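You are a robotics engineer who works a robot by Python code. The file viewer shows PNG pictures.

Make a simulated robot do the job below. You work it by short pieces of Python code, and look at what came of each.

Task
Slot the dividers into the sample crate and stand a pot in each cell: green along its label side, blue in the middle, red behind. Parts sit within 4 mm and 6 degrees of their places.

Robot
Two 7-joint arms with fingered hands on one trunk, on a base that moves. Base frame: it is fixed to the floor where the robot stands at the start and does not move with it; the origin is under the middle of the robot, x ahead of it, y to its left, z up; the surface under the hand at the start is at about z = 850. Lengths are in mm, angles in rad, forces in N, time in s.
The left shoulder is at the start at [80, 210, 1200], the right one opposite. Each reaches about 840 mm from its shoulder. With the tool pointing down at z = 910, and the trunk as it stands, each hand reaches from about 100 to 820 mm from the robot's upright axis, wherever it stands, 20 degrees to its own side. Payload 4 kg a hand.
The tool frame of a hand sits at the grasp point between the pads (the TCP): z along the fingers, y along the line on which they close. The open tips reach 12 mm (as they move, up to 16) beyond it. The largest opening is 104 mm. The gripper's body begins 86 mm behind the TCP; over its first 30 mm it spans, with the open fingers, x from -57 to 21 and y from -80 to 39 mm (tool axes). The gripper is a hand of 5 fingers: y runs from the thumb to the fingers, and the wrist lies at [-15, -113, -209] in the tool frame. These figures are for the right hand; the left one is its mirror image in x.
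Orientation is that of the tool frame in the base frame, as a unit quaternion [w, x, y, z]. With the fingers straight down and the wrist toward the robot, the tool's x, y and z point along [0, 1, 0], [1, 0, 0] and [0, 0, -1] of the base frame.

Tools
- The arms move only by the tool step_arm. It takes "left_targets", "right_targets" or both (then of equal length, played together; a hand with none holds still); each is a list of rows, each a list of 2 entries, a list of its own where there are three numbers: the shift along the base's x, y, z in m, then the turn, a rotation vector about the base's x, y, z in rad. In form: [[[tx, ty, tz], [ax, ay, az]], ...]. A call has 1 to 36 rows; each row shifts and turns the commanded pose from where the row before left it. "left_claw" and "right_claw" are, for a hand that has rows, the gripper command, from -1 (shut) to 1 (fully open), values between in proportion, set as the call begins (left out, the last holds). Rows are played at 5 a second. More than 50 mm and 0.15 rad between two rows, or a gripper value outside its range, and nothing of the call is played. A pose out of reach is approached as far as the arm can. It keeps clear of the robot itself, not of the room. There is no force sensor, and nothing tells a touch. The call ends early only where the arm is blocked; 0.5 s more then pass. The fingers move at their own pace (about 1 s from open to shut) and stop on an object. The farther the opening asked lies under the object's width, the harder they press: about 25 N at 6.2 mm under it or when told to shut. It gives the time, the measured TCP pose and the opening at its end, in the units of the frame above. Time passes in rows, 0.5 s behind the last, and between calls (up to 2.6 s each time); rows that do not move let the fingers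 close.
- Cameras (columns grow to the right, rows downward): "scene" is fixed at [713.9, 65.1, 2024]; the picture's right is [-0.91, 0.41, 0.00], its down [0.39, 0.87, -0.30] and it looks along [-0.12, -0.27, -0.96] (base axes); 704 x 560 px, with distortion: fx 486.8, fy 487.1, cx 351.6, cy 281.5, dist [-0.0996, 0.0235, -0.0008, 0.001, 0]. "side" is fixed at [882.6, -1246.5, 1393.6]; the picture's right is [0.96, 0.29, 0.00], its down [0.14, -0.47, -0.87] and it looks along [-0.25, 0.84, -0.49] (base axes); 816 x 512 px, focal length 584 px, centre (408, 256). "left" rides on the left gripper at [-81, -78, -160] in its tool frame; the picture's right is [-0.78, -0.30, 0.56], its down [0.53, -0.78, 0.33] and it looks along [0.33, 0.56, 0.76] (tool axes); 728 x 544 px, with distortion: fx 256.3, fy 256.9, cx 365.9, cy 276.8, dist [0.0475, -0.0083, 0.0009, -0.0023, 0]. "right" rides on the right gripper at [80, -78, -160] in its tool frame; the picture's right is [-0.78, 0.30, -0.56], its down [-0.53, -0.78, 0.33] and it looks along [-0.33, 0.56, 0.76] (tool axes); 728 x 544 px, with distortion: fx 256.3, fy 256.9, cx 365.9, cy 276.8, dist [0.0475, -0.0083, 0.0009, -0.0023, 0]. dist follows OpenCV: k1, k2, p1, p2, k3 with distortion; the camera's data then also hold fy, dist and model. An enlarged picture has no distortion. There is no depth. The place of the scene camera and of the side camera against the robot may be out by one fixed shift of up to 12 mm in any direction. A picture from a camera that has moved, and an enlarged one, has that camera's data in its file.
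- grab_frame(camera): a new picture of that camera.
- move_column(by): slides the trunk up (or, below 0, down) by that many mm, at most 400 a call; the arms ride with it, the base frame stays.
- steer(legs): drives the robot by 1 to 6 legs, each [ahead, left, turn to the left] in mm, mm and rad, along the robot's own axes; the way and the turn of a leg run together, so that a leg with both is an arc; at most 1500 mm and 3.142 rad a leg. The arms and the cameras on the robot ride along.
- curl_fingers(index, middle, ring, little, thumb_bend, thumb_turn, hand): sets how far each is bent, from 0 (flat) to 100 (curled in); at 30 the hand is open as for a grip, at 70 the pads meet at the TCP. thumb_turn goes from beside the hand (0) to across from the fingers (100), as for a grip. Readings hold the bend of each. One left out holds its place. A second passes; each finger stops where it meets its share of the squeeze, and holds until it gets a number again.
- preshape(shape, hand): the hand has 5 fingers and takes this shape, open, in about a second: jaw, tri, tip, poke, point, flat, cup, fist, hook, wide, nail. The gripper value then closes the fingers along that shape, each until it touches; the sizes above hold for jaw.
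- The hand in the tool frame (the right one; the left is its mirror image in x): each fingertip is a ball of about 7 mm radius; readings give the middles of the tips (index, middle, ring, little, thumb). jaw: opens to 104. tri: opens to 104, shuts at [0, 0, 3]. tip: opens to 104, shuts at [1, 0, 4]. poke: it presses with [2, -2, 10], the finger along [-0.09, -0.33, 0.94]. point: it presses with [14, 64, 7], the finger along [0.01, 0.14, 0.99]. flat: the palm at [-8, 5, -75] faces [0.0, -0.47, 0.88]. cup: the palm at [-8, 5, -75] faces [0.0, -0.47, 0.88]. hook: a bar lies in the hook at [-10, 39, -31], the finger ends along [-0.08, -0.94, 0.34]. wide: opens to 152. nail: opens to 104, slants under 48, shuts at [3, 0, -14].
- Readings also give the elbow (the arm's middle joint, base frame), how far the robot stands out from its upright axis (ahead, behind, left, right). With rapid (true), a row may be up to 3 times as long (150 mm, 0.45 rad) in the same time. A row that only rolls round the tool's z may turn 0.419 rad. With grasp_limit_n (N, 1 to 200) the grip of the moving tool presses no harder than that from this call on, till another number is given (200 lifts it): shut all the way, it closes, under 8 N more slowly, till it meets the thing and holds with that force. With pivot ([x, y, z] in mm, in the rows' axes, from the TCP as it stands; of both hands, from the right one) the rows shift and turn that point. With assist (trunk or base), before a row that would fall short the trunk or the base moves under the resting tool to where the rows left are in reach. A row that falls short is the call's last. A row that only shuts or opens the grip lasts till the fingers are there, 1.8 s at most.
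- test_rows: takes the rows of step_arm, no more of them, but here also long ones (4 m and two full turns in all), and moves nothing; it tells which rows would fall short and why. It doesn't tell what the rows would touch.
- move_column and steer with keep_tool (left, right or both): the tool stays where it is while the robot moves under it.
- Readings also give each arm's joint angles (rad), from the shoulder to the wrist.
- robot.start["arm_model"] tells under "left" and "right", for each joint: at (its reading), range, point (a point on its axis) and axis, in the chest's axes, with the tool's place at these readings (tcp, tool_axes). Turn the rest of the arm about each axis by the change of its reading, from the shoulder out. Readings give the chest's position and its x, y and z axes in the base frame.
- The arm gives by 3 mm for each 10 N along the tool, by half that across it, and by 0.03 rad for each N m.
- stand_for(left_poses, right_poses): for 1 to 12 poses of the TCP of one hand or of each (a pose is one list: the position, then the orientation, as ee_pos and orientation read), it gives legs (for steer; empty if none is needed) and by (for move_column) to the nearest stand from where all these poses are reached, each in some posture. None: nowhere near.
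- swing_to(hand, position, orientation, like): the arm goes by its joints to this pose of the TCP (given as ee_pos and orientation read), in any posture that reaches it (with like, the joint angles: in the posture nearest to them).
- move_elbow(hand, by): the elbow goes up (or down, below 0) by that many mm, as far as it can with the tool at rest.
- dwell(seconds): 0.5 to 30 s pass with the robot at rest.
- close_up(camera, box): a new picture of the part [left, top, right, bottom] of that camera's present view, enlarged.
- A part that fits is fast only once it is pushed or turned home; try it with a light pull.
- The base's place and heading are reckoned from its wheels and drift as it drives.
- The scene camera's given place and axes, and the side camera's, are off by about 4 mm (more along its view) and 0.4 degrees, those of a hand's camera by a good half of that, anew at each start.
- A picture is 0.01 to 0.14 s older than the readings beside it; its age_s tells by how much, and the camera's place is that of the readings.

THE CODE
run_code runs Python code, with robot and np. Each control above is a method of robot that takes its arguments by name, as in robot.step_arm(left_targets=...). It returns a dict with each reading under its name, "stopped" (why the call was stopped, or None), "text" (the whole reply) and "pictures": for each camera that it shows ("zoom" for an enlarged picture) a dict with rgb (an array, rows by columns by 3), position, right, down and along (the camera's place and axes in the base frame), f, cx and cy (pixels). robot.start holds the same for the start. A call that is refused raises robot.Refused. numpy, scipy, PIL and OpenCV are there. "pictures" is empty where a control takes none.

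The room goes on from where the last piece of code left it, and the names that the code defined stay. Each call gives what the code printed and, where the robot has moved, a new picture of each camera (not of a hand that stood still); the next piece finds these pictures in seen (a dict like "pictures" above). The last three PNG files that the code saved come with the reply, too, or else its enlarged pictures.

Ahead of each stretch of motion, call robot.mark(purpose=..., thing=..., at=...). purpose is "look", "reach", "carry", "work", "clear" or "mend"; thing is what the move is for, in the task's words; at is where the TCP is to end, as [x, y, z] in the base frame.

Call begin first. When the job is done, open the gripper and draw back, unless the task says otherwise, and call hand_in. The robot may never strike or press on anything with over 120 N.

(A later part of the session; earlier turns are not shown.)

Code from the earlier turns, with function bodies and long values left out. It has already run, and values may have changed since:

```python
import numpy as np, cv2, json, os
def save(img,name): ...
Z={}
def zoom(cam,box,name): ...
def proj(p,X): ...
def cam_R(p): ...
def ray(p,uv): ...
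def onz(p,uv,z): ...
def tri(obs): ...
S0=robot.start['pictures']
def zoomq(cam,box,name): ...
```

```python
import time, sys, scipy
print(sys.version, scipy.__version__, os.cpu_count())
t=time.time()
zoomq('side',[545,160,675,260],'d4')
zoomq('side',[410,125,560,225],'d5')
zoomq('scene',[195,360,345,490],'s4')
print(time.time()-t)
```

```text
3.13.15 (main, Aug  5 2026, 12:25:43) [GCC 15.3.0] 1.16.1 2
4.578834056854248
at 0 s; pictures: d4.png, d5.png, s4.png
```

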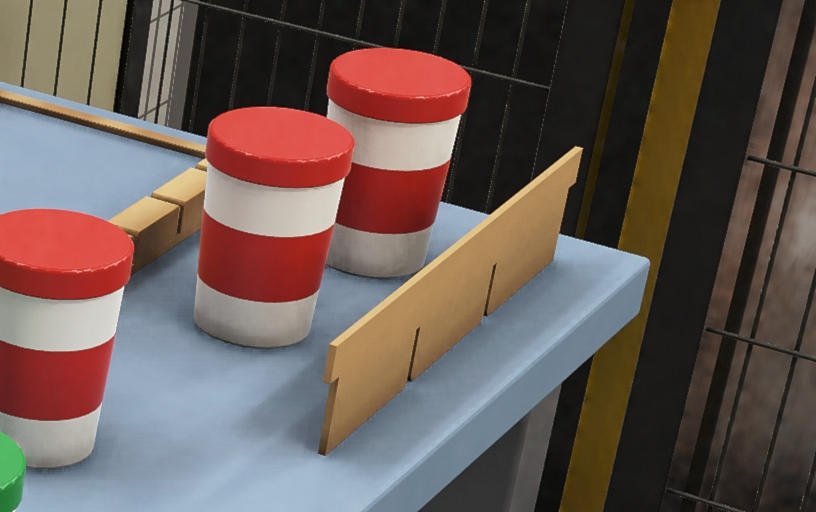

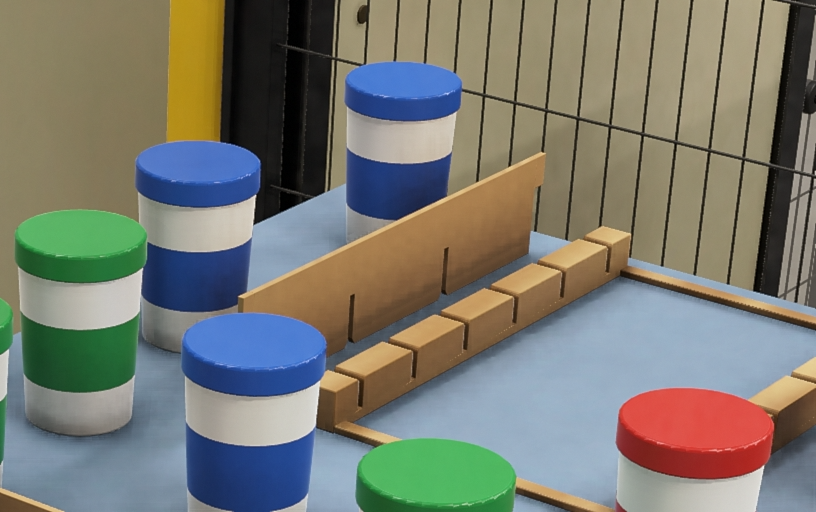

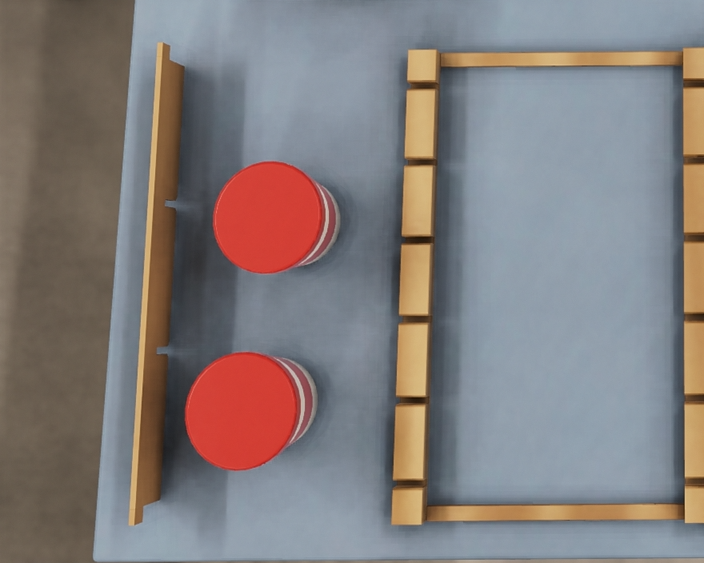

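```python
lib = r'''
import numpy as np, cv2
from scipy.spatial.transform import Rotation as Rot
from scipy.optimize import least_squares
from scipy.ndimage import map_coordinates, gaussian_filter
from PIL import Image
def Rz(a): c,s=np.cos(a),np.sin(a); return np.array([[c,-s,0],[s,c,0],[0,0,1.]])
def RV(v): return cv2.Rodrigues(np.asarray(v,float))[0]
def q2R(q): return Rot.from_quat([q[1],q[2],q[3],q[0]]).as_matrix()
def R2q(R): q=Rot.from_matrix(R).as_quat(); return [float(q[3]),float(q[0]),float(q[1]),float(q[2])]
def logR(R): return Rot.from_matrix(R).as_rotvec()
def camR0(p):
    if '_R' not in p:
        R=np.array([p['right'],p['down'],p['along']],float); u,s,vt=np.linalg.svd(R); p['_R']=u@vt
    return p['_R']
def cam_pose(P,p):
    """corrected camera position and rotation (rows: right, down, along) in the world"""
    R=camR0(p); o=np.array(p['position'],float); c=P['cam_'+p['cam']]
    if p['cam'] in('scene','side'):
        return o+P['shift']+R.T@c[:3], RV(c[3:])@R
    o=o+R.T@c[:3]; R=RV(c[3:])@R
    k=p.get('shot')
    if k is not None and k in P:
        o=o+P[k][:3]; R=R@RV(P[k][3:]).T
    b=P.get(p.get('base'))
    if b is not None:
        Rb=RV(b[3:]); o=Rb@o+b[:3]; R=R@Rb.T
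    return o,R
def cproj(P,p,X,pose=None):
    o,R=pose if pose is not None else cam_pose(P,p)
    c=(np.atleast_2d(X)-o)@R.T
    zc=np.where(c[:,2]>1,c[:,2],1e-3)
    x=c[:,0]/zc; y=c[:,1]/zc
    if p.get('dist') is not None:
        k1,k2,p1,p2,k3=p['dist']; r2=np.minimum(x*x+y*y,4.5); g=1+k1*r2+k2*r2*r2+k3*r2**3
        x,y=x*g+2*p1*x*y+p2*(r2+2*x*x), y*g+p1*(r2+2*y*y)+2*p2*x*y
    return np.c_[p['f']*x+p['cx'], p.get('fy',p['f'])*y+p['cy']]
def cray(P,p,uv):
    uv=np.atleast_2d(np.asarray(uv,float)); o,R=cam_pose(P,p)
    K=np.array([[p['f'],0,p['cx']],[0,p.get('fy',p['f']),p['cy']],[0,0,1]])
    if p.get('dist') is not None:
        n=cv2.undistortPointsIter(uv.reshape(-1,1,2),K,np.array(p['dist'],float),None,None,(3,100,1e-10)).reshape(-1,2)
    else: n=np.c_[(uv[:,0]-K[0,2])/K[0,0],(uv[:,1]-K[1,2])/K[1,1]]
    d=np.c_[n,np.ones(len(n))]@R
    return o,d/np.linalg.norm(d,axis=1,keepdims=True)
def conz(P,p,uv,z):
    o,d=cray(P,p,uv); return o+d*((z-o[2])/d[:,2])[:,None]
def ctri(P,obs):
    A=np.zeros((3,3));b=np.zeros(3);L=[]
    for p,uv in obs:
        o,d=cray(P,p,uv);d=d[0];M=np.eye(3)-np.outer(d,d);A+=M;b+=M@o;L.append((M,o))
    X=np.linalg.solve(A,b)
    return X,[round(float(np.linalg.norm(M@(X-o))),2) for M,o in L]
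def solve(P,free,fun,priors,loss='soft_l1',fs=1.5,cov=False,nfev=25):
    """free: name -> None or list of indices; priors: name -> (mean, sigma)"""
    idx=[(k,np.arange(len(P[k])) if i is None else np.array(i)) for k,i in free.items()]
    def unpack(x):
        Q=dict(P); n=0
        for k,i in idx:
            v=np.array(P[k],float); v[i]=x[n:n+len(i)]; Q[k]=v; n+=len(i)
        return Q
    x=np.concatenate([np.array(P[k],float)[i] for k,i in idx])
    def pri(Q):
        r=[((Q[k]-np.asarray(m))/np.asarray(s)) for k,(m,s) in priors.items() if k in free]
        return np.concatenate(r) if r else np.zeros(0)
    for it in range(nfev):
        Q=unpack(x); r=fun(Q); rp=pri(Q)
        w=1/np.sqrt(1+(r/fs)**2)
        J=np.zeros((len(r)+len(rp),len(x)))
        for j in range(len(x)):
            h=1e-5; x2=x.copy(); x2[j]+=h; Q2=unpack(x2)
            J[:,j]=np.r_[w*(fun(Q2)-r),pri(Q2)-rp]/h
        H=J.T@J; H+=np.eye(len(x))*1e-6
        dx=-np.linalg.solve(H,J.T@np.r_[w*r,rp]); x=x+dx
        if np.abs(J@dx).max()<0.02: break
    Q=unpack(x)
    C=np.sqrt(np.abs(np.diag(np.linalg.inv(H)))); sd={}; n=0
    for k,i in idx: sd[k]=C[n:n+len(i)]; n+=len(i)
    return Q,fun(Q),sd
# ---------- shapes ----------
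# cd: hx hy H wall pitch notch_w notch_d chamfer floor
# dd: t h ear_h slot_w slot_d chamfer ; ld/sd: half total length, half body length
def pose(P,n):
    v=P[n]
    return v[:3]+np.array([0,0,P['z0'][0]]), Rz(v[5])@RV([v[3],v[4],0])
def notch(c,w,d,ch,top,sg=1):
    return [(c-w/2-ch,top),(c-w/2,top-sg*ch),(c-w/2,top-sg*d),(c+w/2,top-sg*d),(c+w/2,top-sg*ch),(c+w/2+ch,top)]
def prisms(P,n):
    """list of (profile [(s,z)], axis, lo, hi): axis 0: extruded along x (s = y), 1: along y (s = x)"""
    hx,hy,H,w,p,nw,nd,ch,fl=P['cd']
    if n=='crate':
        pl=[(-hy,0),(-hy,H)]+sum([notch(c*p,nw,nd,ch,H) for c in(-1.5,-.5,.5,1.5)],[])+[(hy,H),(hy,0)]
        ps=[(-hx+w,0),(-hx+w,H)]+sum([notch(c*p,nw,nd,ch,H) for c in(-.5,.5)],[])+[(hx-w,H),(hx-w,0)]
        pf=[(-hy+w,0),(-hy+w,fl),(hy-w,fl),(hy-w,0)]
        return [(pl,0,-hx,-hx+w),(pl,0,hx-w,hx),(ps,1,-hy,-hy+w),(ps,1,hy-w,hy),(pf,0,-hx+w,hx-w)]
    t,h,eh,sw,sd,c2=P['dd']
    if n[0]=='L':
        a,b=P['ld']
        pr=[(-b,0),(-b,h-eh),(-a,h-eh),(-a,h)]+sum([notch(c*p,sw,sd,c2,h) for c in(-1.5,-.5,.5,1.5)],[])+[(a,h),(a,h-eh),(b,h-eh),(b,0)]
    else:
        a,b=P['sd']
        pr=[(-b,0),(-b,h-eh),(-a,h-eh),(-a,h),(a,h),(a,h-eh),(b,h-eh),(b,0)]+sum([notch(c*p,sw,sd,P['sch'][0],0,-1)[::-1] for c in(.5,-.5)],[])
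    return [(pr,0,-t/2,t/2)]
def verts_local(P,n):
    V=[]
    for pr,ax,lo,hi in prisms(P,n):
        pr=np.array(pr); m=len(pr)
        for e in(lo,hi):
            v=np.empty((m,3)); v[:,ax]=e; v[:,1-ax]=pr[:,0]; v[:,2]=pr[:,1]; V.append(v)
    return np.vstack(V)
def verts(P,n):
    o,R=pose(P,n); return verts_local(P,n)@R.T+o
def edges(P,n):
    E=[];k=0
    for ip,(pr,ax,lo,hi) in enumerate(prisms(P,n)):
        m=len(pr)
        for i in range(m):
            j=(i+1)%m
            if n=='crate':
                if ip in(2,3):
                    if i in(0,m-2): E+=[(k+i,k+j)] if ip==3 else [(k+m+i,k+m+j)]   # inner corner only
                    else: E+=[(k+i,k+j),(k+m+i,k+m+j)]
                    if i not in(0,1,m-2,m-1): E+=[(k+i,k+m+i)]
                    continue
                if ip==4:
                    if i==1: E+=[(k+i,k+j),(k+m+i,k+m+j)]
                    if i in(1,2): E+=[(k+i,k+m+i)]
                    continue
                if i in(0,m-2):
                    E+=[(k+i,k+j)] if ip==0 else [(k+m+i,k+m+j)]
                    E+=[(k+i,k+m+i)]
                    continue
            E+=[(k+i,k+j),(k+m+i,k+m+j),(k+i,k+m+i)]
        k+=2*m
    return np.array(E)
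def inpoly(pr,s,z):
    pr=np.asarray(pr); a=pr; b=np.roll(pr,-1,0); r=np.zeros(s.shape,bool)
    for (x1,y1),(x2,y2) in zip(a,b):
        if y1==y2: continue
        r^=((y1>z)!=(y2>z))&(s<(x2-x1)*(z-y1)/(y2-y1)+x1)
    return r
def occluded(P,o,X,objs,eps=0.6):
    """does the sight line from X to the camera o pass through an object"""
    D=o-X; D=D/np.linalg.norm(D,axis=1,keepdims=True); occ=np.zeros(len(X),bool)
    for n in objs:
        if n[0] in'GBR':
            R,hl,r0,r1,H=P['pd']; c=P[n][:3]+[0,0,P['z0'][0]]
            for z in np.r_[np.linspace(0,H-hl,10),H-hl+.01,H-hl/2,H]:
                rr=R if z>H-hl else r0+(r1-r0)*z/(H-hl)
                t=(c[2]+z-X[:,2])/D[:,2]; q=X[:,:2]+D[:,:2]*t[:,None]-c[:2]
                occ|=(t>eps)&(np.hypot(*q.T)<rr-0.15)
            continue
        c,R=pose(P,n); x=(X-c)@R; d=D@R
        for pr,ax,lo,hi in prisms(P,n):
            da=np.where(np.abs(d[:,ax])<1e-6,1e-6,d[:,ax])
            t1=(lo+.02-x[:,ax])/da; t2=(hi-.02-x[:,ax])/da
            ta=np.maximum(np.minimum(t1,t2),eps); tb=np.minimum(np.maximum(t1,t2),500)
            m=np.where(tb>ta)[0]
            if not len(m): continue
            fr=np.array([0,.01,.04,.1,.2,.35,.5,.65,.8,1])
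            T=ta[m,None]+(tb-ta)[m,None]*fr
            occ[m]|=inpoly(pr,x[m,1-ax,None]+d[m,1-ax,None]*T,x[m,2,None]+d[m,2,None]*T).any(1)
    return occ
def pot_pts(P,n,kind,ang):
    R,hl,r0,r1,H=P['pd']; rr=np.array([R,R,r0])[kind]; zz=np.array([H,H-hl,0])[kind]
    c,Rm=pose(P,n)
    return np.c_[rr*np.cos(ang),rr*np.sin(ang),zz]@Rm.T+c
def samples(P,p,n,objs,step=9):
    cp=cam_pose(P,p); Hh,W=p['rgb'].shape[:2]
    if n[0] in'GBR':
        ang=np.tile(np.linspace(0,2*np.pi,48,endpoint=False),3); kind=np.repeat([0,1,2],48)
        X=pot_pts(P,n,kind,ang); X2=pot_pts(P,n,kind,ang+0.01); key=(kind,ang)
        o=cp[0]; c=pose(P,n)[0]; face=((X-c)[:,:2]*(o-X)[:,:2]).sum(1)/np.linalg.norm((X-c)[:,:2],axis=1)/np.linalg.norm(o-X,axis=1)
        keep=np.where(kind==0,face<-0.03,face>0.03)
    else:
        V=verts(P,n); E=edges(P,n); U=cproj(P,p,V,cp)
        L=np.linalg.norm(U[E[:,0]]-U[E[:,1]],axis=1); L3=np.linalg.norm(V[E[:,0]]-V[E[:,1]],axis=1)
        ii=[];ff=[]
        for e,(l,l3) in enumerate(zip(L,L3)):
            if l<6: continue
            m=int(min(max(1,l//step),max(1,l3/1.5),60)); ii+=[e]*m; ff+=list((np.arange(m)+.5)/m)
        ii=np.array(ii,int); ff=np.array(ff)
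        a=E[ii,0]; b=E[ii,1]; key=(a,b,ff)
        X=V[a]+(V[b]-V[a])*ff[:,None]; X2=X+(V[b]-V[a])*1e-3; keep=np.ones(len(X),bool)
    if not len(X): return key,np.zeros((0,2)),np.zeros((0,2))
    U=cproj(P,p,X,cp); T=cproj(P,p,X2,cp)-U; T/=np.linalg.norm(T,axis=1,keepdims=True)+1e-12
    keep&=(U[:,0]>6)&(U[:,0]<W-7)&(U[:,1]>6)&(U[:,1]<Hh-7)&(((X-cp[0])@cp[1][2])>20)
    k=np.where(keep)[0]
    if len(k): k=k[~occluded(P,cp[0],X[k],objs)]
    if 'mask' in p and len(k): k=k[~p['mask'][U[k,1].astype(int),U[k,0].astype(int)]]
    return tuple(v[k] for v in key),U[k],np.c_[-T[k,1],T[k,0]]
def match(P,p,n,objs,rng=4,thr=2.5,step=9):
    key,U,N=samples(P,p,n,objs,step)
    if not len(U): return None
    if '_g' not in p: p['_g']=gaussian_filter(np.sqrt(p['rgb'].astype(np.float32)*255),(0.7,0.7,0))
    s=np.arange(-rng-1,rng+1.01,0.5); T=np.c_[N[:,1],-N[:,0]]; prof=0
    for o in(-2,0,2):
        Q=U[:,None]+N[:,None]*s[None,:,None]+T[:,None]*o
        prof=prof+np.stack([map_coordinates(p['_g'][...,c],[Q[...,1],Q[...,0]],order=1,mode='nearest') for c in range(3)],-1)/3
    g=np.linalg.norm(prof[:,2:]-prof[:,:-2],axis=2)/np.sqrt(3); s=s[1:-1]
    pk=(g[:,1:-1]>=g[:,:-2])&(g[:,1:-1]>=g[:,2:])&(g[:,1:-1]>thr)
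    sc=np.where(pk,np.sqrt(g[:,1:-1])*np.exp(-0.5*(s[1:-1]/(rng*0.7))**2),0)
    j=sc.argmax(1)+1; ok=sc.max(1)>0; r=np.arange(len(U))
    a,b,c=g[r,j-1],g[r,j],g[r,j+1]; off=s[j]+0.5*np.clip(0.5*(a-c)/np.minimum(a-2*b+c,-1e-6),-.5,.5)
    if ok.sum()<1: return None
    return dict(p=p,n=n,key=tuple(v[ok] for v in key),q=(U+N*off[:,None])[ok],N=N[ok],tot=len(U))
def mres(P,M):
    out=[];Vc={};Cc={}
    for m in M:
        n=m['n']
        if n[0] in'GBR': X=pot_pts(P,n,*m['key'])
        else:
            if n not in Vc: Vc[n]=verts(P,n)
            V=Vc[n]; a,b,f=m['key']; X=V[a]+(V[b]-V[a])*f[:,None]
        i=id(m['p'])
        if i not in Cc: Cc[i]=cam_pose(P,m['p'])
        out.append(((cproj(P,m['p'],X,Cc[i])-m['q'])*m['N']).sum(1))
    return np.concatenate(out) if out else np.zeros(0)
def overlay(P,p,objs,name,allobjs=None,pts=None,scale=1):
    im=cv2.resize(p['rgb'],None,fx=scale,fy=scale,interpolation=cv2.INTER_CUBIC) if scale!=1 else p['rgb'].copy()
    for n in objs:
        key,U,N=samples(P,p,n,allobjs or objs,step=5)
        for u in (U+.5)*scale-.5: cv2.circle(im,(int(round(u[0]*16)),int(round(u[1]*16))),10,(255,0,255) if n=='crate' else (0,255,255),-1,cv2.LINE_AA,4)
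    if pts is not None:
        for u in (cproj(P,p,pts)+.5)*scale-.5:
            if np.abs(u).max()<5000: cv2.circle(im,(int(u[0]*16),int(u[1]*16)),40,(255,255,0),1,cv2.LINE_AA,4)
    if name: Image.fromarray(im).save(name)
    return im
'''
open('lib.py','w').write(lib); exec(lib)
for k,p in Z.items():
    for c,s in S0.items():
        if np.allclose(p['position'],s['position'],atol=1): p['cam']=c
for c,s in S0.items(): s['cam']=c
P=dict(shift=np.zeros(3),z0=np.array([850.]),cd=np.array([121,199,58,5,78,5.5,17,2.5,5.]),dd=np.array([4,53,16,5.5,26.5,2.5]),sch=np.array([1.]),ld=np.array([202,192.]),sd=np.array([124,114.]),pd=np.array([28.5,14,22,27,88.]))
for c in S0: P['cam_'+c]=np.zeros(6)
def mk(a,b):
    a=np.array(a);b=np.array(b);d=b-a;return np.array([*(a+b)/2,0,0,0,np.arctan2(-d[0],d[1])])
P['crate']=np.array([530,-510,0,0,0,np.radians(-30.3)])
P['S1']=mk((719,-320),(492,-219)); P['S0']=mk((550,-793),(328,-680)); P['L1']=mk((314,-587),(462,-210)); P['L2']=mk((280,-598),(429,-221))
print(ctri(P,[(Z['s4'],(163,43)),(Z['d4'],(332,344))]),ctri(P,[(Z['s4'],(135,524)),(Z['d4'],(579,148))]))
print(ctri(P,[(Z['sc_rack'],(499,123)),(Z['d5'],(242,296))]),ctri(P,[(Z['sc_rack'],(505,455)),(Z['d5'],(542,153))]))
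```

```text
(array([ 932.72, -180.34,  897.54]), [3.33, 3.33]) (array([1030.21,   46.55,  897.81]), [3.54, 3.54])
(array([621.71, -40.03, 898.96]), [2.25, 2.25]) (array([721.83, 185.45, 899.12]), [2.12, 2.12])
at 0 s; pictures: none, as the robot has not moved
```

```python
P['S3']=mk((932.7,-180.3),(1030.2,46.5)); P['S2']=mk((621.7,-40),(721.8,185.4))
picks=[('crate','s1',(42,227),(1,1,1)),('crate','s1',(62,271),(1,1,0)),('crate','s1',(619,286),(-1,1,1)),('crate','s1',(615,326),(-1,1,0)),
('crate','s2',(184,192),(1,-1,1)),('crate','d1',(131,207),(-1,-1,1)),('crate','d1',(165,354),(-1,-1,0)),('crate','d2',(266,241),(1,-1,1)),('crate','d2',(293,403),(1,-1,0)),
('crate','d3',(251,124),(-1,1,1)),('crate','d3',(727,358),(1,1,1)),('crate','r1',(132,294),(-1,1,1)),('crate','r1',(111,338),(-1,1,0)),('crate','r1',(542,134),(1,1,1)),('crate','r2',(319,401),(-1,-1,1)),('crate','r2',(246,359),(-1,-1,0)),
('crate','l_div',(617,263),(-1,1,1)),('crate','l_div',(585,315),(-1,1,0)),
('S1','s1',(138,388),-1),('S1','d3',(744,256),-1),('S1','s3',(365,472),1),('S1','d3',(237,68),1),('S1','r1',(412,61),-1),('S1','r3',(234,206),1),('S1','l_div',(407,47),-1),('S1','l_div',(531,375),1),
('S0','s2',(623,157),1),('S0','d1',(47,336),1),('S0','s2',(102,139),-1),('S0','d2',(258,404),-1),('S0','r2',(423,392),1),
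('L1','s3',(439,463),1),('L1','d3',(176,49),1),('L1','d1',(176,145),-1),('L1','r2',(222,415),-1),('L1','r3',(126,268),1),
('L2','s3',(500,406),1),('L2','d3',(90,49),1),('L2','r3',(77,384),1),('L2','d1',(58,142),-1),
('S3','s4',(163,43),-1),('S3','d4',(332,344),-1),('S3','s4',(135,524),1),('S3','d4',(579,148),1),
('S2','sc_rack',(499,123),-1),('S2','d5',(242,296),-1),('S2','sc_rack',(505,455),1),('S2','d5',(542,153),1)]
def pres(Q):
    out=[]
    for n,z,uv,k in picks:
        o,R=pose(Q,n)
        x=np.array(k)*Q['cd'][:3] if n=='crate' else np.array([0,k*Q['ld' if n[0]=='L' else 'sd'][0],Q['dd'][1]])
        out.append((cproj(Q,Z[z],o+R@x)[0]-uv)/1.5)
    return np.concatenate(out)
DIV=['L1','L2','S0','S1','S2','S3']
PRI={'shift':(0,6),'cam_scene':(0,[3,3,5,.005,.005,.005]),'cam_side':(0,[3,3,5,.005,.005,.005]),'cam_left':(0,[1.5,1.5,2.5,.003,.003,.003]),'cam_right':(0,[1.5,1.5,2.5,.003,.003,.003]),'z0':(850,8)}
free={'shift':None,'z0':None,'cd':[0,1,2],'dd':[1],'ld':[0],'sd':[0],'crate':[0,1,5],**{n:[0,1,5] for n in DIV},**{'cam_'+c:None for c in S0}}
P,r,sd=solve(P,free,pres,PRI)
np.set_printoptions(precision=3)
for k in free: print(k,P[k],sd[k])
print(np.round(r.reshape(-1,2)*1.5,1).tolist())
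OBJ=['crate']+DIV
overlay(P,Z['s1'],OBJ,'o1.png');overlay(P,Z['d3'],OBJ,'o2.png');overlay(P,Z['r1'],OBJ,'o3.png');
```

```text
shift [ 6.911 -0.58   4.872] [3.159 3.091 3.074]
z0 [853.314] [2.322]
cd [121.643 199.498  54.363   5.     78.      5.5    17.      2.5     5.   ] [0.476 0.732 0.478]
dd [ 4.   49.39 16.    5.5  26.5   2.5 ] [0.463]
ld [201.677 192.   ] [0.757]
sd [123.709 114.   ] [0.475]
crate [ 537.262 -514.101    0.       0.       0.      -0.532] [1.634 1.825 0.002]
L1 [ 396.992 -398.483    0.       0.       0.      -0.405] [1.52  1.663 0.002]
L2 [ 361.877 -408.197    0.       0.       0.      -0.416] [1.572 1.704 0.003]
S0 [ 454.436 -739.032    0.       0.       0.       1.1  ] [1.735 2.379 0.003]
S1 [ 619.61  -272.786    0.       0.       0.       1.154] [1.713 1.542 0.003]
S2 [685.424  70.028   0.      0.      0.     -0.417] [2.014 2.04  0.004]
S3 [995.137 -69.129   0.      0.      0.     -0.406] [2.688 1.99  0.003]
cam_scene [-1.597 -0.397  0.127  0.002  0.007 -0.   ] [2.668 2.604 3.812 0.002 0.003 0.002]
cam_right [ 0.21   0.52   2.386  0.001 -0.001 -0.   ] [1.288 1.279 1.922 0.002 0.002 0.002]
cam_left [-0.585  0.753 -0.781  0.001  0.001 -0.   ] [1.346 1.27  1.903 0.003 0.003 0.003]
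cam_side [ 0.667 -1.345  0.177  0.002 -0.002 -0.   ] [2.538 2.684 3.78  0.001 0.002 0.001]
[[-0.2, 0.2], [0.8, -0.5], [-1.2, -0.9], [-0.2, 0.2], [0.4, 0.0], [0.2, -0.3], [0.0, -0.3], [0.3, -0.7], [-0.4, 0.5], [1.2, 0.1], [0.9, 0.6], [-0.2, 2.3], [-0.3, 0.0], [-0.3, -0.8], [-0.1, -0.8], [1.2, 1.1], [1.2, 0.4], [-0.7, 2.4], [0.7, 0.4], [-0.1, 0.6], [-0.3, -0.5], [-0.1, -0.9], [0.5, 0.7], [-0.3, -0.2], [-1.8, -1.1], [0.2, -0.4], [-1.2, 0.4], [-0.6, -0.0], [-0.1, -0.3], [-0.1, -0.5], [-0.5, -0.2], [0.9, 0.1], [-0.8, -0.1], [0.4, 0.8], [-0.5, 0.3], [0.6, -0.7], [0.1, 3.8], [-0.5, 0.5], [0.2, 0.1], [-0.1, 0.1], [0.1, -0.2], [0.1, -0.1], [-1.1, 0.1], [-0.6, -0.6], [0.6, -0.4], [0.2, 0.8], [0.5, 0.0], [0.4, -0.3]]
at 0 s; pictures: o1.png, o2.png, o3.png
```

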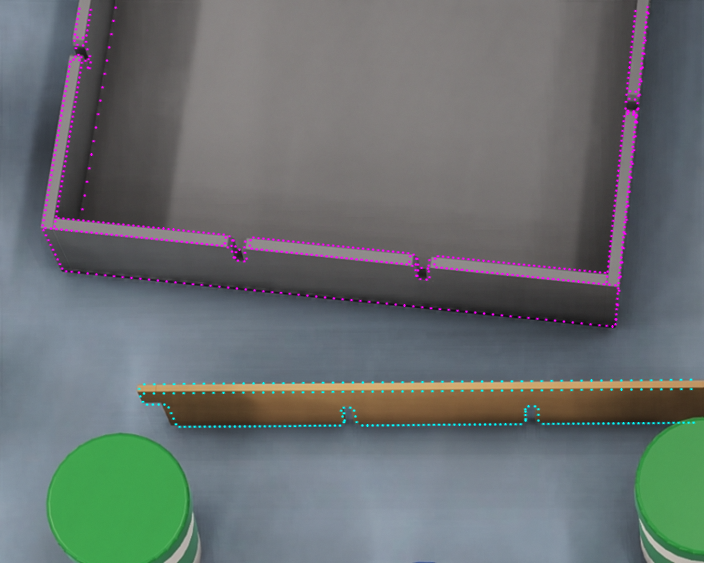

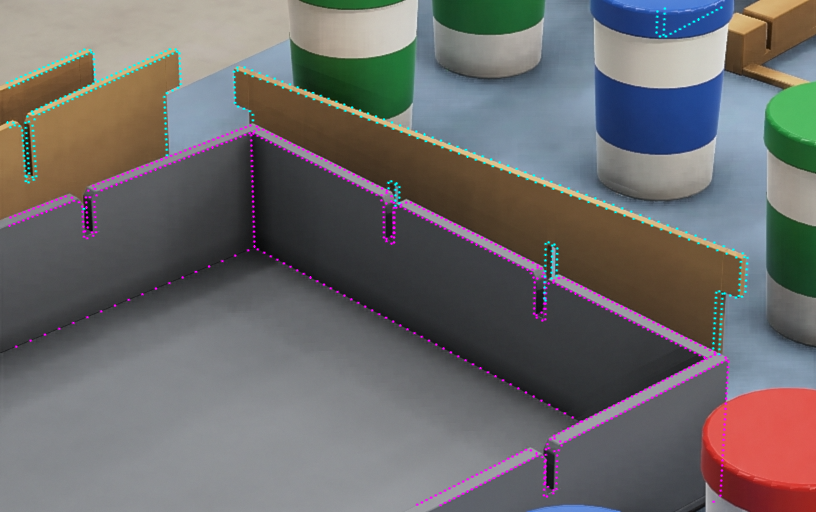

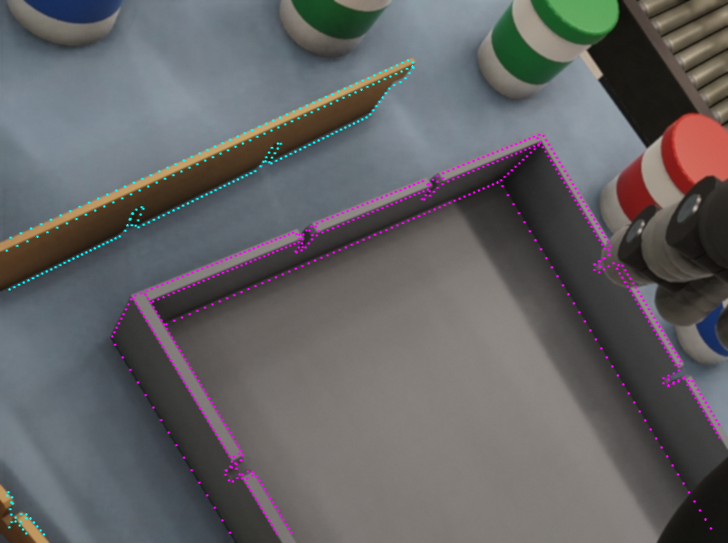

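```python
def zq(cam,box,name=None,**kw):
    p=robot.close_up(camera=cam,box=[float(b) for b in box])['pictures']['zoom']; p['cam']=cam; p.update(kw)
    if name: Z[name]=p
    return p
lids=dict(G0=(257,90),G1=(241,271),G2=(283,300),G3=(382,298),G4=(389,343),B0=(256,127),B1=(246,190),B2=(334,323),B3=(399,389),B4=(399,463),R0=(310,87),R1=(240,224),R2=(260,344),R3=(248,411),R4=(243,456))
POTS=list(lids)
for n,uv in lids.items(): P[n]=np.r_[conz(P,S0['scene'],uv,P['z0'][0]+87)[0,:2],0,0,0,0]
OBJ=['crate']+DIV+POTS
zq('scene',[222,70,342,165],'s5');zq('scene',[215,165,335,260],'s6');zq('scene',[220,255,360,367],'s7');zq('scene',[305,275,425,370],'s8');zq('scene',[305,365,455,485],'s9');zq('scene',[330,130,430,210],'s10')
zq('side',[140,340,380,500],'d6');zq('side',[380,235,570,370],'d7');zq('side',[240,195,400,295],'d8');zq('side',[280,280,440,380],'d9')
zq('left',[300,90,520,330],'l1');zq('left',[440,60,680,300],'l2');zq('left',[590,130,728,330],'l3');zq('right',[0,0,240,200],'r4');zq('right',[170,0,390,230],'r5')
ims=[overlay(P,Z[k],OBJ,None) for k in('d6','d7')]
save(np.vstack(ims),'o1.png')
save(np.hstack([overlay(P,Z[k],OBJ,None) for k in('s7','s9')]),'o2.png')
```

```text
at 0 s; pictures: o1.png, o2.png
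```

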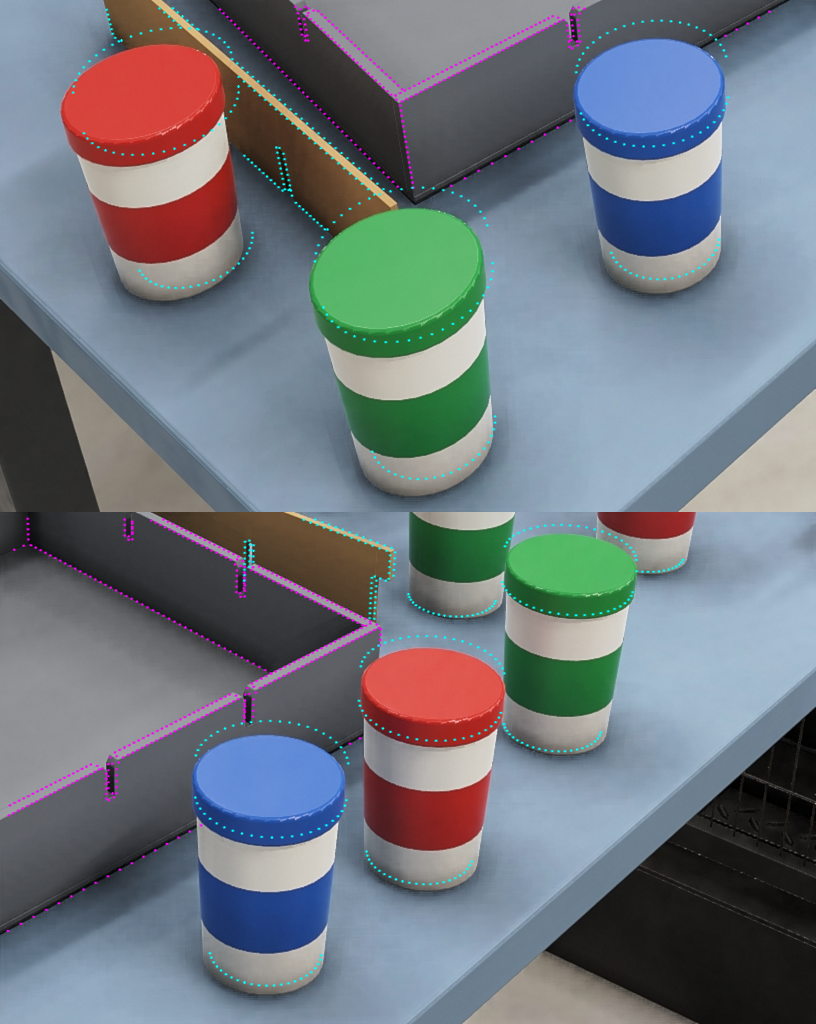

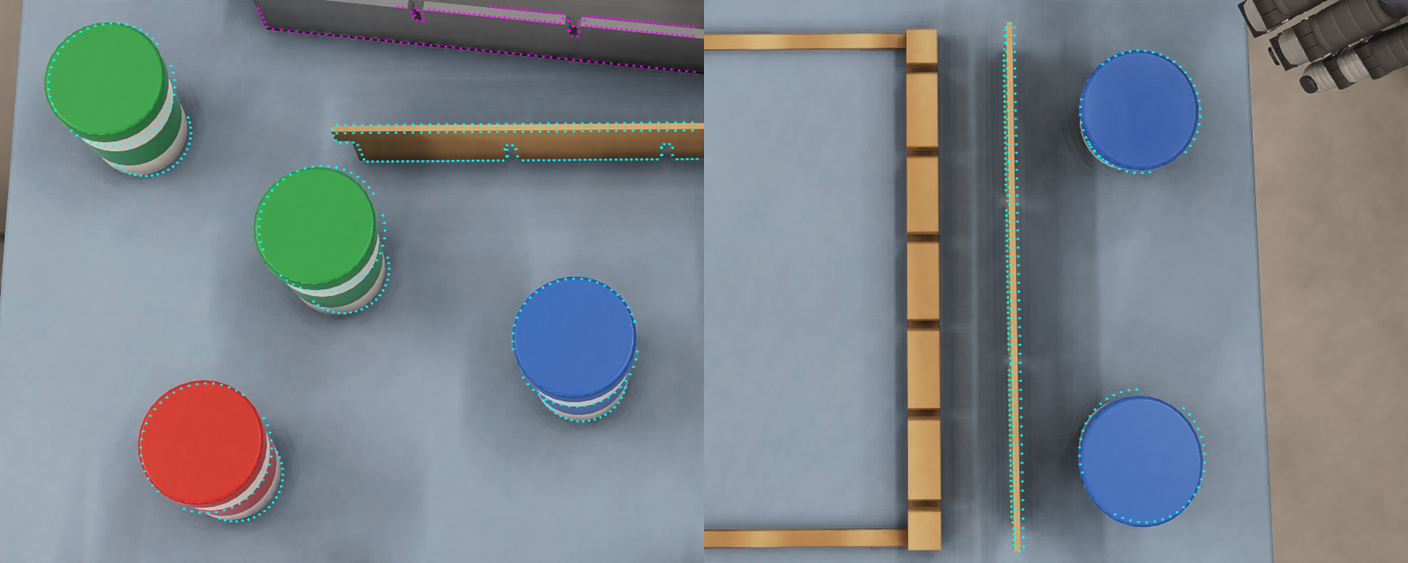

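```python
P['pd']=np.array([28,13,22.5,26.5,85.])
for n,uv in lids.items(): P[n]=np.r_[conz(P,S0['scene'],uv,P['z0'][0]+81)[0,:2],0,0,0,0]
P['dd']=np.array([3.2,49.4,15,4.5,25,2.5]); P['cd'][5]=4.5; P['cd'][6]=15; P['sd'][1]=115.5; P['ld'][1]=193.5
sc_keys=[k for k,p in Z.items() if p['cam'] in('scene','side') and k not in('sc_crate','sd_crate','sc_rack')]
hc_keys=['r1','r2','r3','r4','r5','l1','l2','l3','r_label']
def matches(P,pics,objs,rng,allobjs=None,step=9,thr=2.5):
    M=[]
    for p in pics:
        Hh,W=p['rgb'].shape[:2]
        vis=[]
        for n in (allobjs or OBJ):
            X=verts(P,n) if n[0] not in 'GBR' else pot_pts(P,n,np.repeat([0,2],6),np.tile(np.arange(6.),2))
            U=cproj(P,p,X)
            if U[:,0].max()>0 and U[:,0].min()<W and U[:,1].max()>0 and U[:,1].min()<Hh: vis.append(n)
        for n in objs:
            if n in vis:
                m=match(P,p,n,vis,rng,thr,step)
                if m: M.append(m)
    return M
t=time.time()
for rng in(14,8,4):
    M=matches(P,[Z[k] for k in sc_keys],POTS,rng)
    P,r,sd=solve(P,{'pd':[0,1,2,4],**{n:[0,1] for n in POTS}},lambda Q:mres(Q,M),{},fs=rng/4,nfev=6)
    print(rng,len(r),np.median(np.abs(r)),P['pd'],time.time()-t)
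save(np.vstack([overlay(P,Z[k],OBJ,None) for k in('d6','d7')]),'o1.png')
```

```text
14 2398 0.5287032652277361 [28.111 11.535 22.664 26.5   85.195] 5.198729991912842
8 2380 0.43108284170998734 [28.165 11.49  22.825 26.5   85.161] 7.821974515914917
4 2377 0.40240428011061874 [28.171 11.474 22.868 26.5   85.149] 10.513954401016235
at 0 s; pictures: o1.png
```

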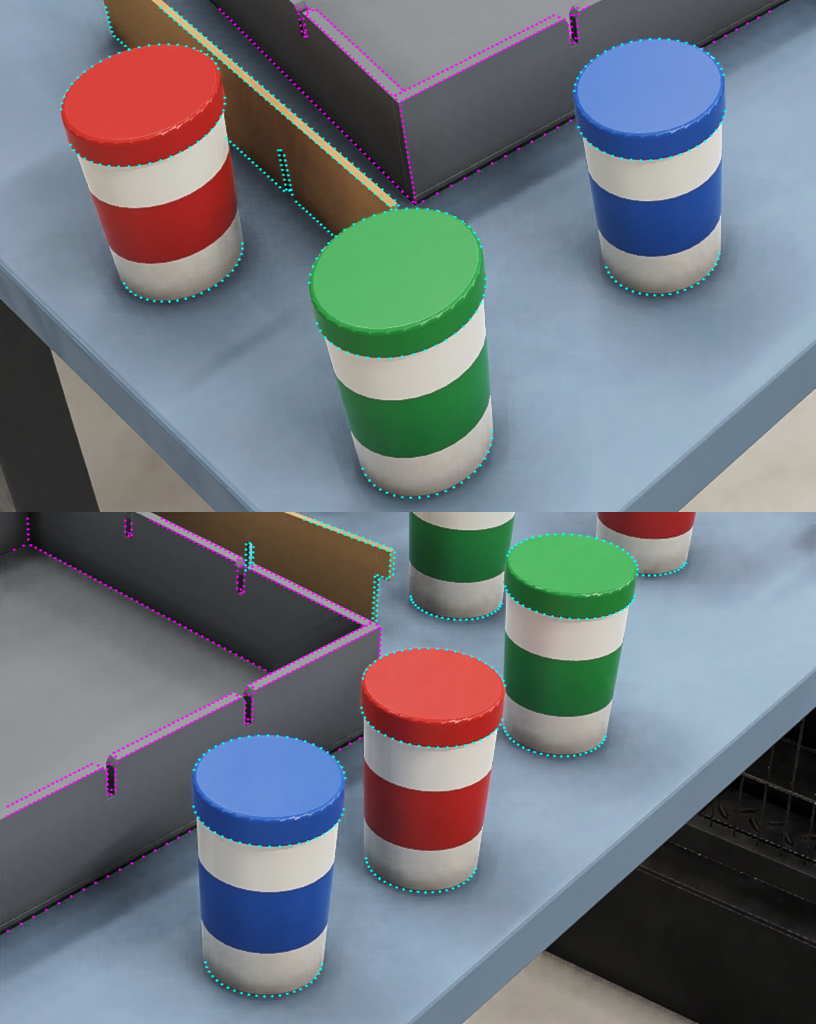

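```python
free={'shift':None,'z0':None,'cd':None,'dd':None,'ld':None,'sd':None,'sch':None,'pd':[0,1,2,4],'crate':[0,1,5],**{n:[0,1,5] for n in DIV},**{n:[0,1] for n in POTS},**{'cam_'+c:None for c in S0}}
t=time.time()
for rng in(5,3,2.5):
    M=matches(P,[Z[k] for k in sc_keys+hc_keys],OBJ,rng)
    P,r,sd=solve(P,free,lambda Q:mres(Q,M)/1.5,PRI,fs=0.5,nfev=4)
    print(rng,len(r),np.median(np.abs(r))*1.5,time.time()-t)
for k in free: print(k,P[k],sd[k])
save(np.vstack([overlay(P,Z[k],OBJ,None) for k in('d1','d3')]),'o1.png')
save(np.hstack([overlay(P,Z[k],OBJ,None) for k in('r3','l2')]),'o2.png')
```

```text
5 14465 0.21490808757961744 16.50737452507019
3 14426 0.20556137373188274 31.30880331993103
2.5 14399 0.20391807118797156 50.06658315658569
shift [ 8.275 -1.404  4.399] [2.589 2.639 2.721]
z0 [852.436] [2.063]
cd [122.136 200.178  54.331   5.013  78.049   3.555  16.07    2.177   4.318] [0.408 0.669 0.188 0.029 0.262 0.076 0.118 0.067 0.07 ]
dd [ 3.158 49.412 15.821  3.705 25.351  2.04 ] [0.023 0.173 0.172 0.085 0.206 0.1  ]
ld [202.099 194.215] [0.68  0.655]
sd [124.022 116.179] [0.423 0.396]
sch [2.315] [0.342]
pd [28.219 11.339 23.105 26.5   84.845] [0.097 0.08  0.085 0.291]
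crate [ 536.627 -515.764    0.       0.       0.      -0.531] [1.44  1.517 0.002]
L1 [ 396.129 -400.465    0.       0.       0.      -0.404] [1.291 1.272 0.002]
L2 [ 361.005 -410.179    0.       0.       0.      -0.416] [1.296 1.292 0.002]
S0 [ 453.948 -741.22     0.       0.       0.       1.101] [1.527 2.097 0.002]
S1 [ 618.82  -274.409    0.       0.       0.       1.156] [1.489 1.157 0.002]
S2 [684.335  68.035   0.      0.      0.     -0.418] [1.671 1.486 0.002]
S3 [994.896 -70.709   0.      0.      0.     -0.403] [2.416 1.485 0.002]
G0 [ 603.724 -855.649    0.       0.       0.       0.   ] [1.774 2.45 ]
G1 [ 821.076 -379.928    0.       0.       0.       0.   ] [1.952 1.391]
G2 [ 756.705 -271.747    0.       0.       0.       0.   ] [1.779 1.232]
G3 [ 540.921 -181.918    0.       0.       0.       0.   ] [1.363 1.109]
G4 [570.413 -80.191   0.      0.      0.      0.   ] [1.418 1.19 ]
B0 [ 648.282 -744.761    0.       0.       0.       0.   ] [1.752 2.139]
B1 [ 734.81  -578.868    0.       0.       0.       0.   ] [1.818 1.733]
B2 [ 667.515 -173.547    0.       0.       0.       0.   ] [1.579 1.161]
B3 [597.22   22.171   0.      0.      0.      0.   ] [1.492 1.359]
B4 [665.812 166.027   0.      0.      0.      0.   ] [1.684 1.697]
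R0 [ 466.389 -803.185    0.       0.       0.       0.   ] [1.589 2.279]
R1 [ 781.447 -496.467    0.       0.       0.       0.   ] [1.888 1.571]
R2 [ 841.646 -198.551    0.       0.       0.       0.   ] [1.988 1.274]
R3 [918.66  -68.343   0.      0.      0.      0.   ] [2.206 1.414]
R4 [964.611  15.744   0.      0.      0.      0.   ] [2.349 1.565]
cam_scene [-1.998  0.2    1.431  0.001  0.005  0.002] [2.352 2.427 3.574 0.    0.001 0.001]
cam_right [-0.118  0.381  3.679  0.006 -0.002  0.003] [1.146 1.107 1.515 0.001 0.001 0.001]
cam_left [-0.691  0.781 -2.607  0.003  0.001 -0.002] [1.154 1.11  1.543 0.001 0.001 0.001]
cam_side [ 0.349 -1.614 -1.374  0.003 -0.001 -0.   ] [2.301 2.643 3.522 0.    0.001 0.001]
at 0 s; pictures: o1.png, o2.png
```

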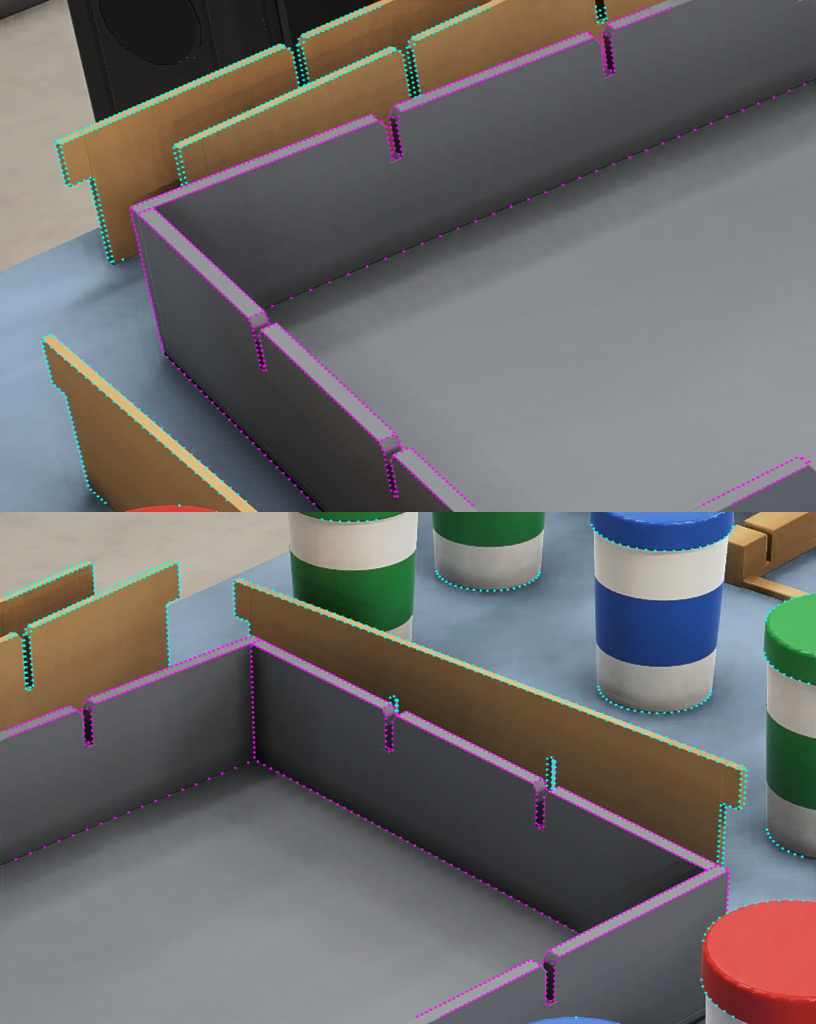

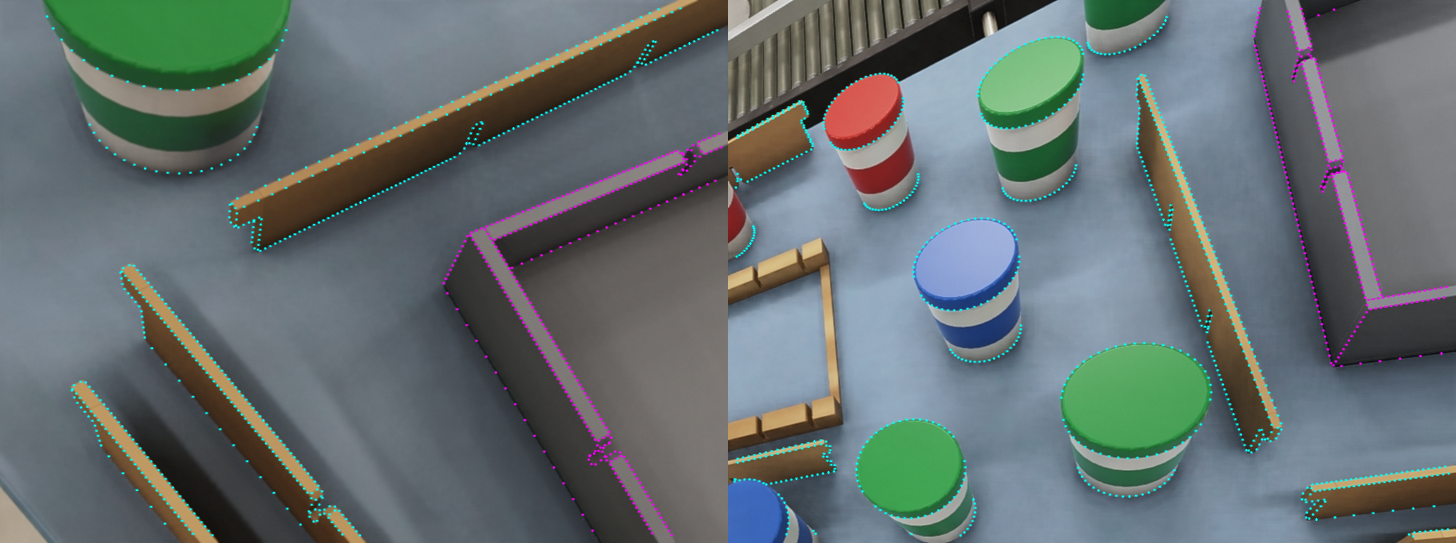

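```python
st=robot.start
def tcp(r,h): return np.array(r[h+'_ee_pos'],float), q2R(r[h+'_orientation'])
def tips(r,h):
    o,R=tcp(r,h); return np.array(r[h+'_fingertips'])@R.T+o
def grid_on(p,o,R,name,xs=0,ys=range(-120,101,20),zs=range(-220,21,20),extra=None):
    im=p['rgb'].copy()
    for y in ys:
        U=cproj(P,p,np.array([[xs,y,z] for z in zs])@R.T+o); cv2.polylines(im,[np.int32(U*16)],False,(0,255,255) if y else (255,0,0),1,cv2.LINE_AA,4)
    for z in zs:
        U=cproj(P,p,np.array([[xs,y,z] for y in ys])@R.T+o); cv2.polylines(im,[np.int32(U*16)],False,(0,255,255) if z else (255,0,0),1,cv2.LINE_AA,4)
    im=(0.35*im+0.65*p['rgb']).astype(np.uint8)
    if extra is not None:
        for u in cproj(P,p,extra): cv2.circle(im,(int(u[0]*16),int(u[1]*16)),48,(0,255,0),1,cv2.LINE_AA,4)
    if name: save(im,name)
    return im
p=zq('side',[205,0,405,125],'h1'); grid_on(p,*tcp(st,'right'),'o1.png',extra=tips(st,'right'))
p=zq('side',[320,0,470,95],'h2'); grid_on(p,*tcp(st,'left'),'o2.png',extra=tips(st,'left'))
p=zq('scene',[335,90,455,190],'h3'); a=overlay(P,p,[],None,pts=tips(st,'right'))
p=zq('scene',[405,300,525,400],'h4'); b=overlay(P,p,[],None,pts=tips(st,'left'))
save(np.hstack([a,b]),'o3.png')
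```

```text
at 0 s; pictures: o1.png, o2.png, o3.png
```

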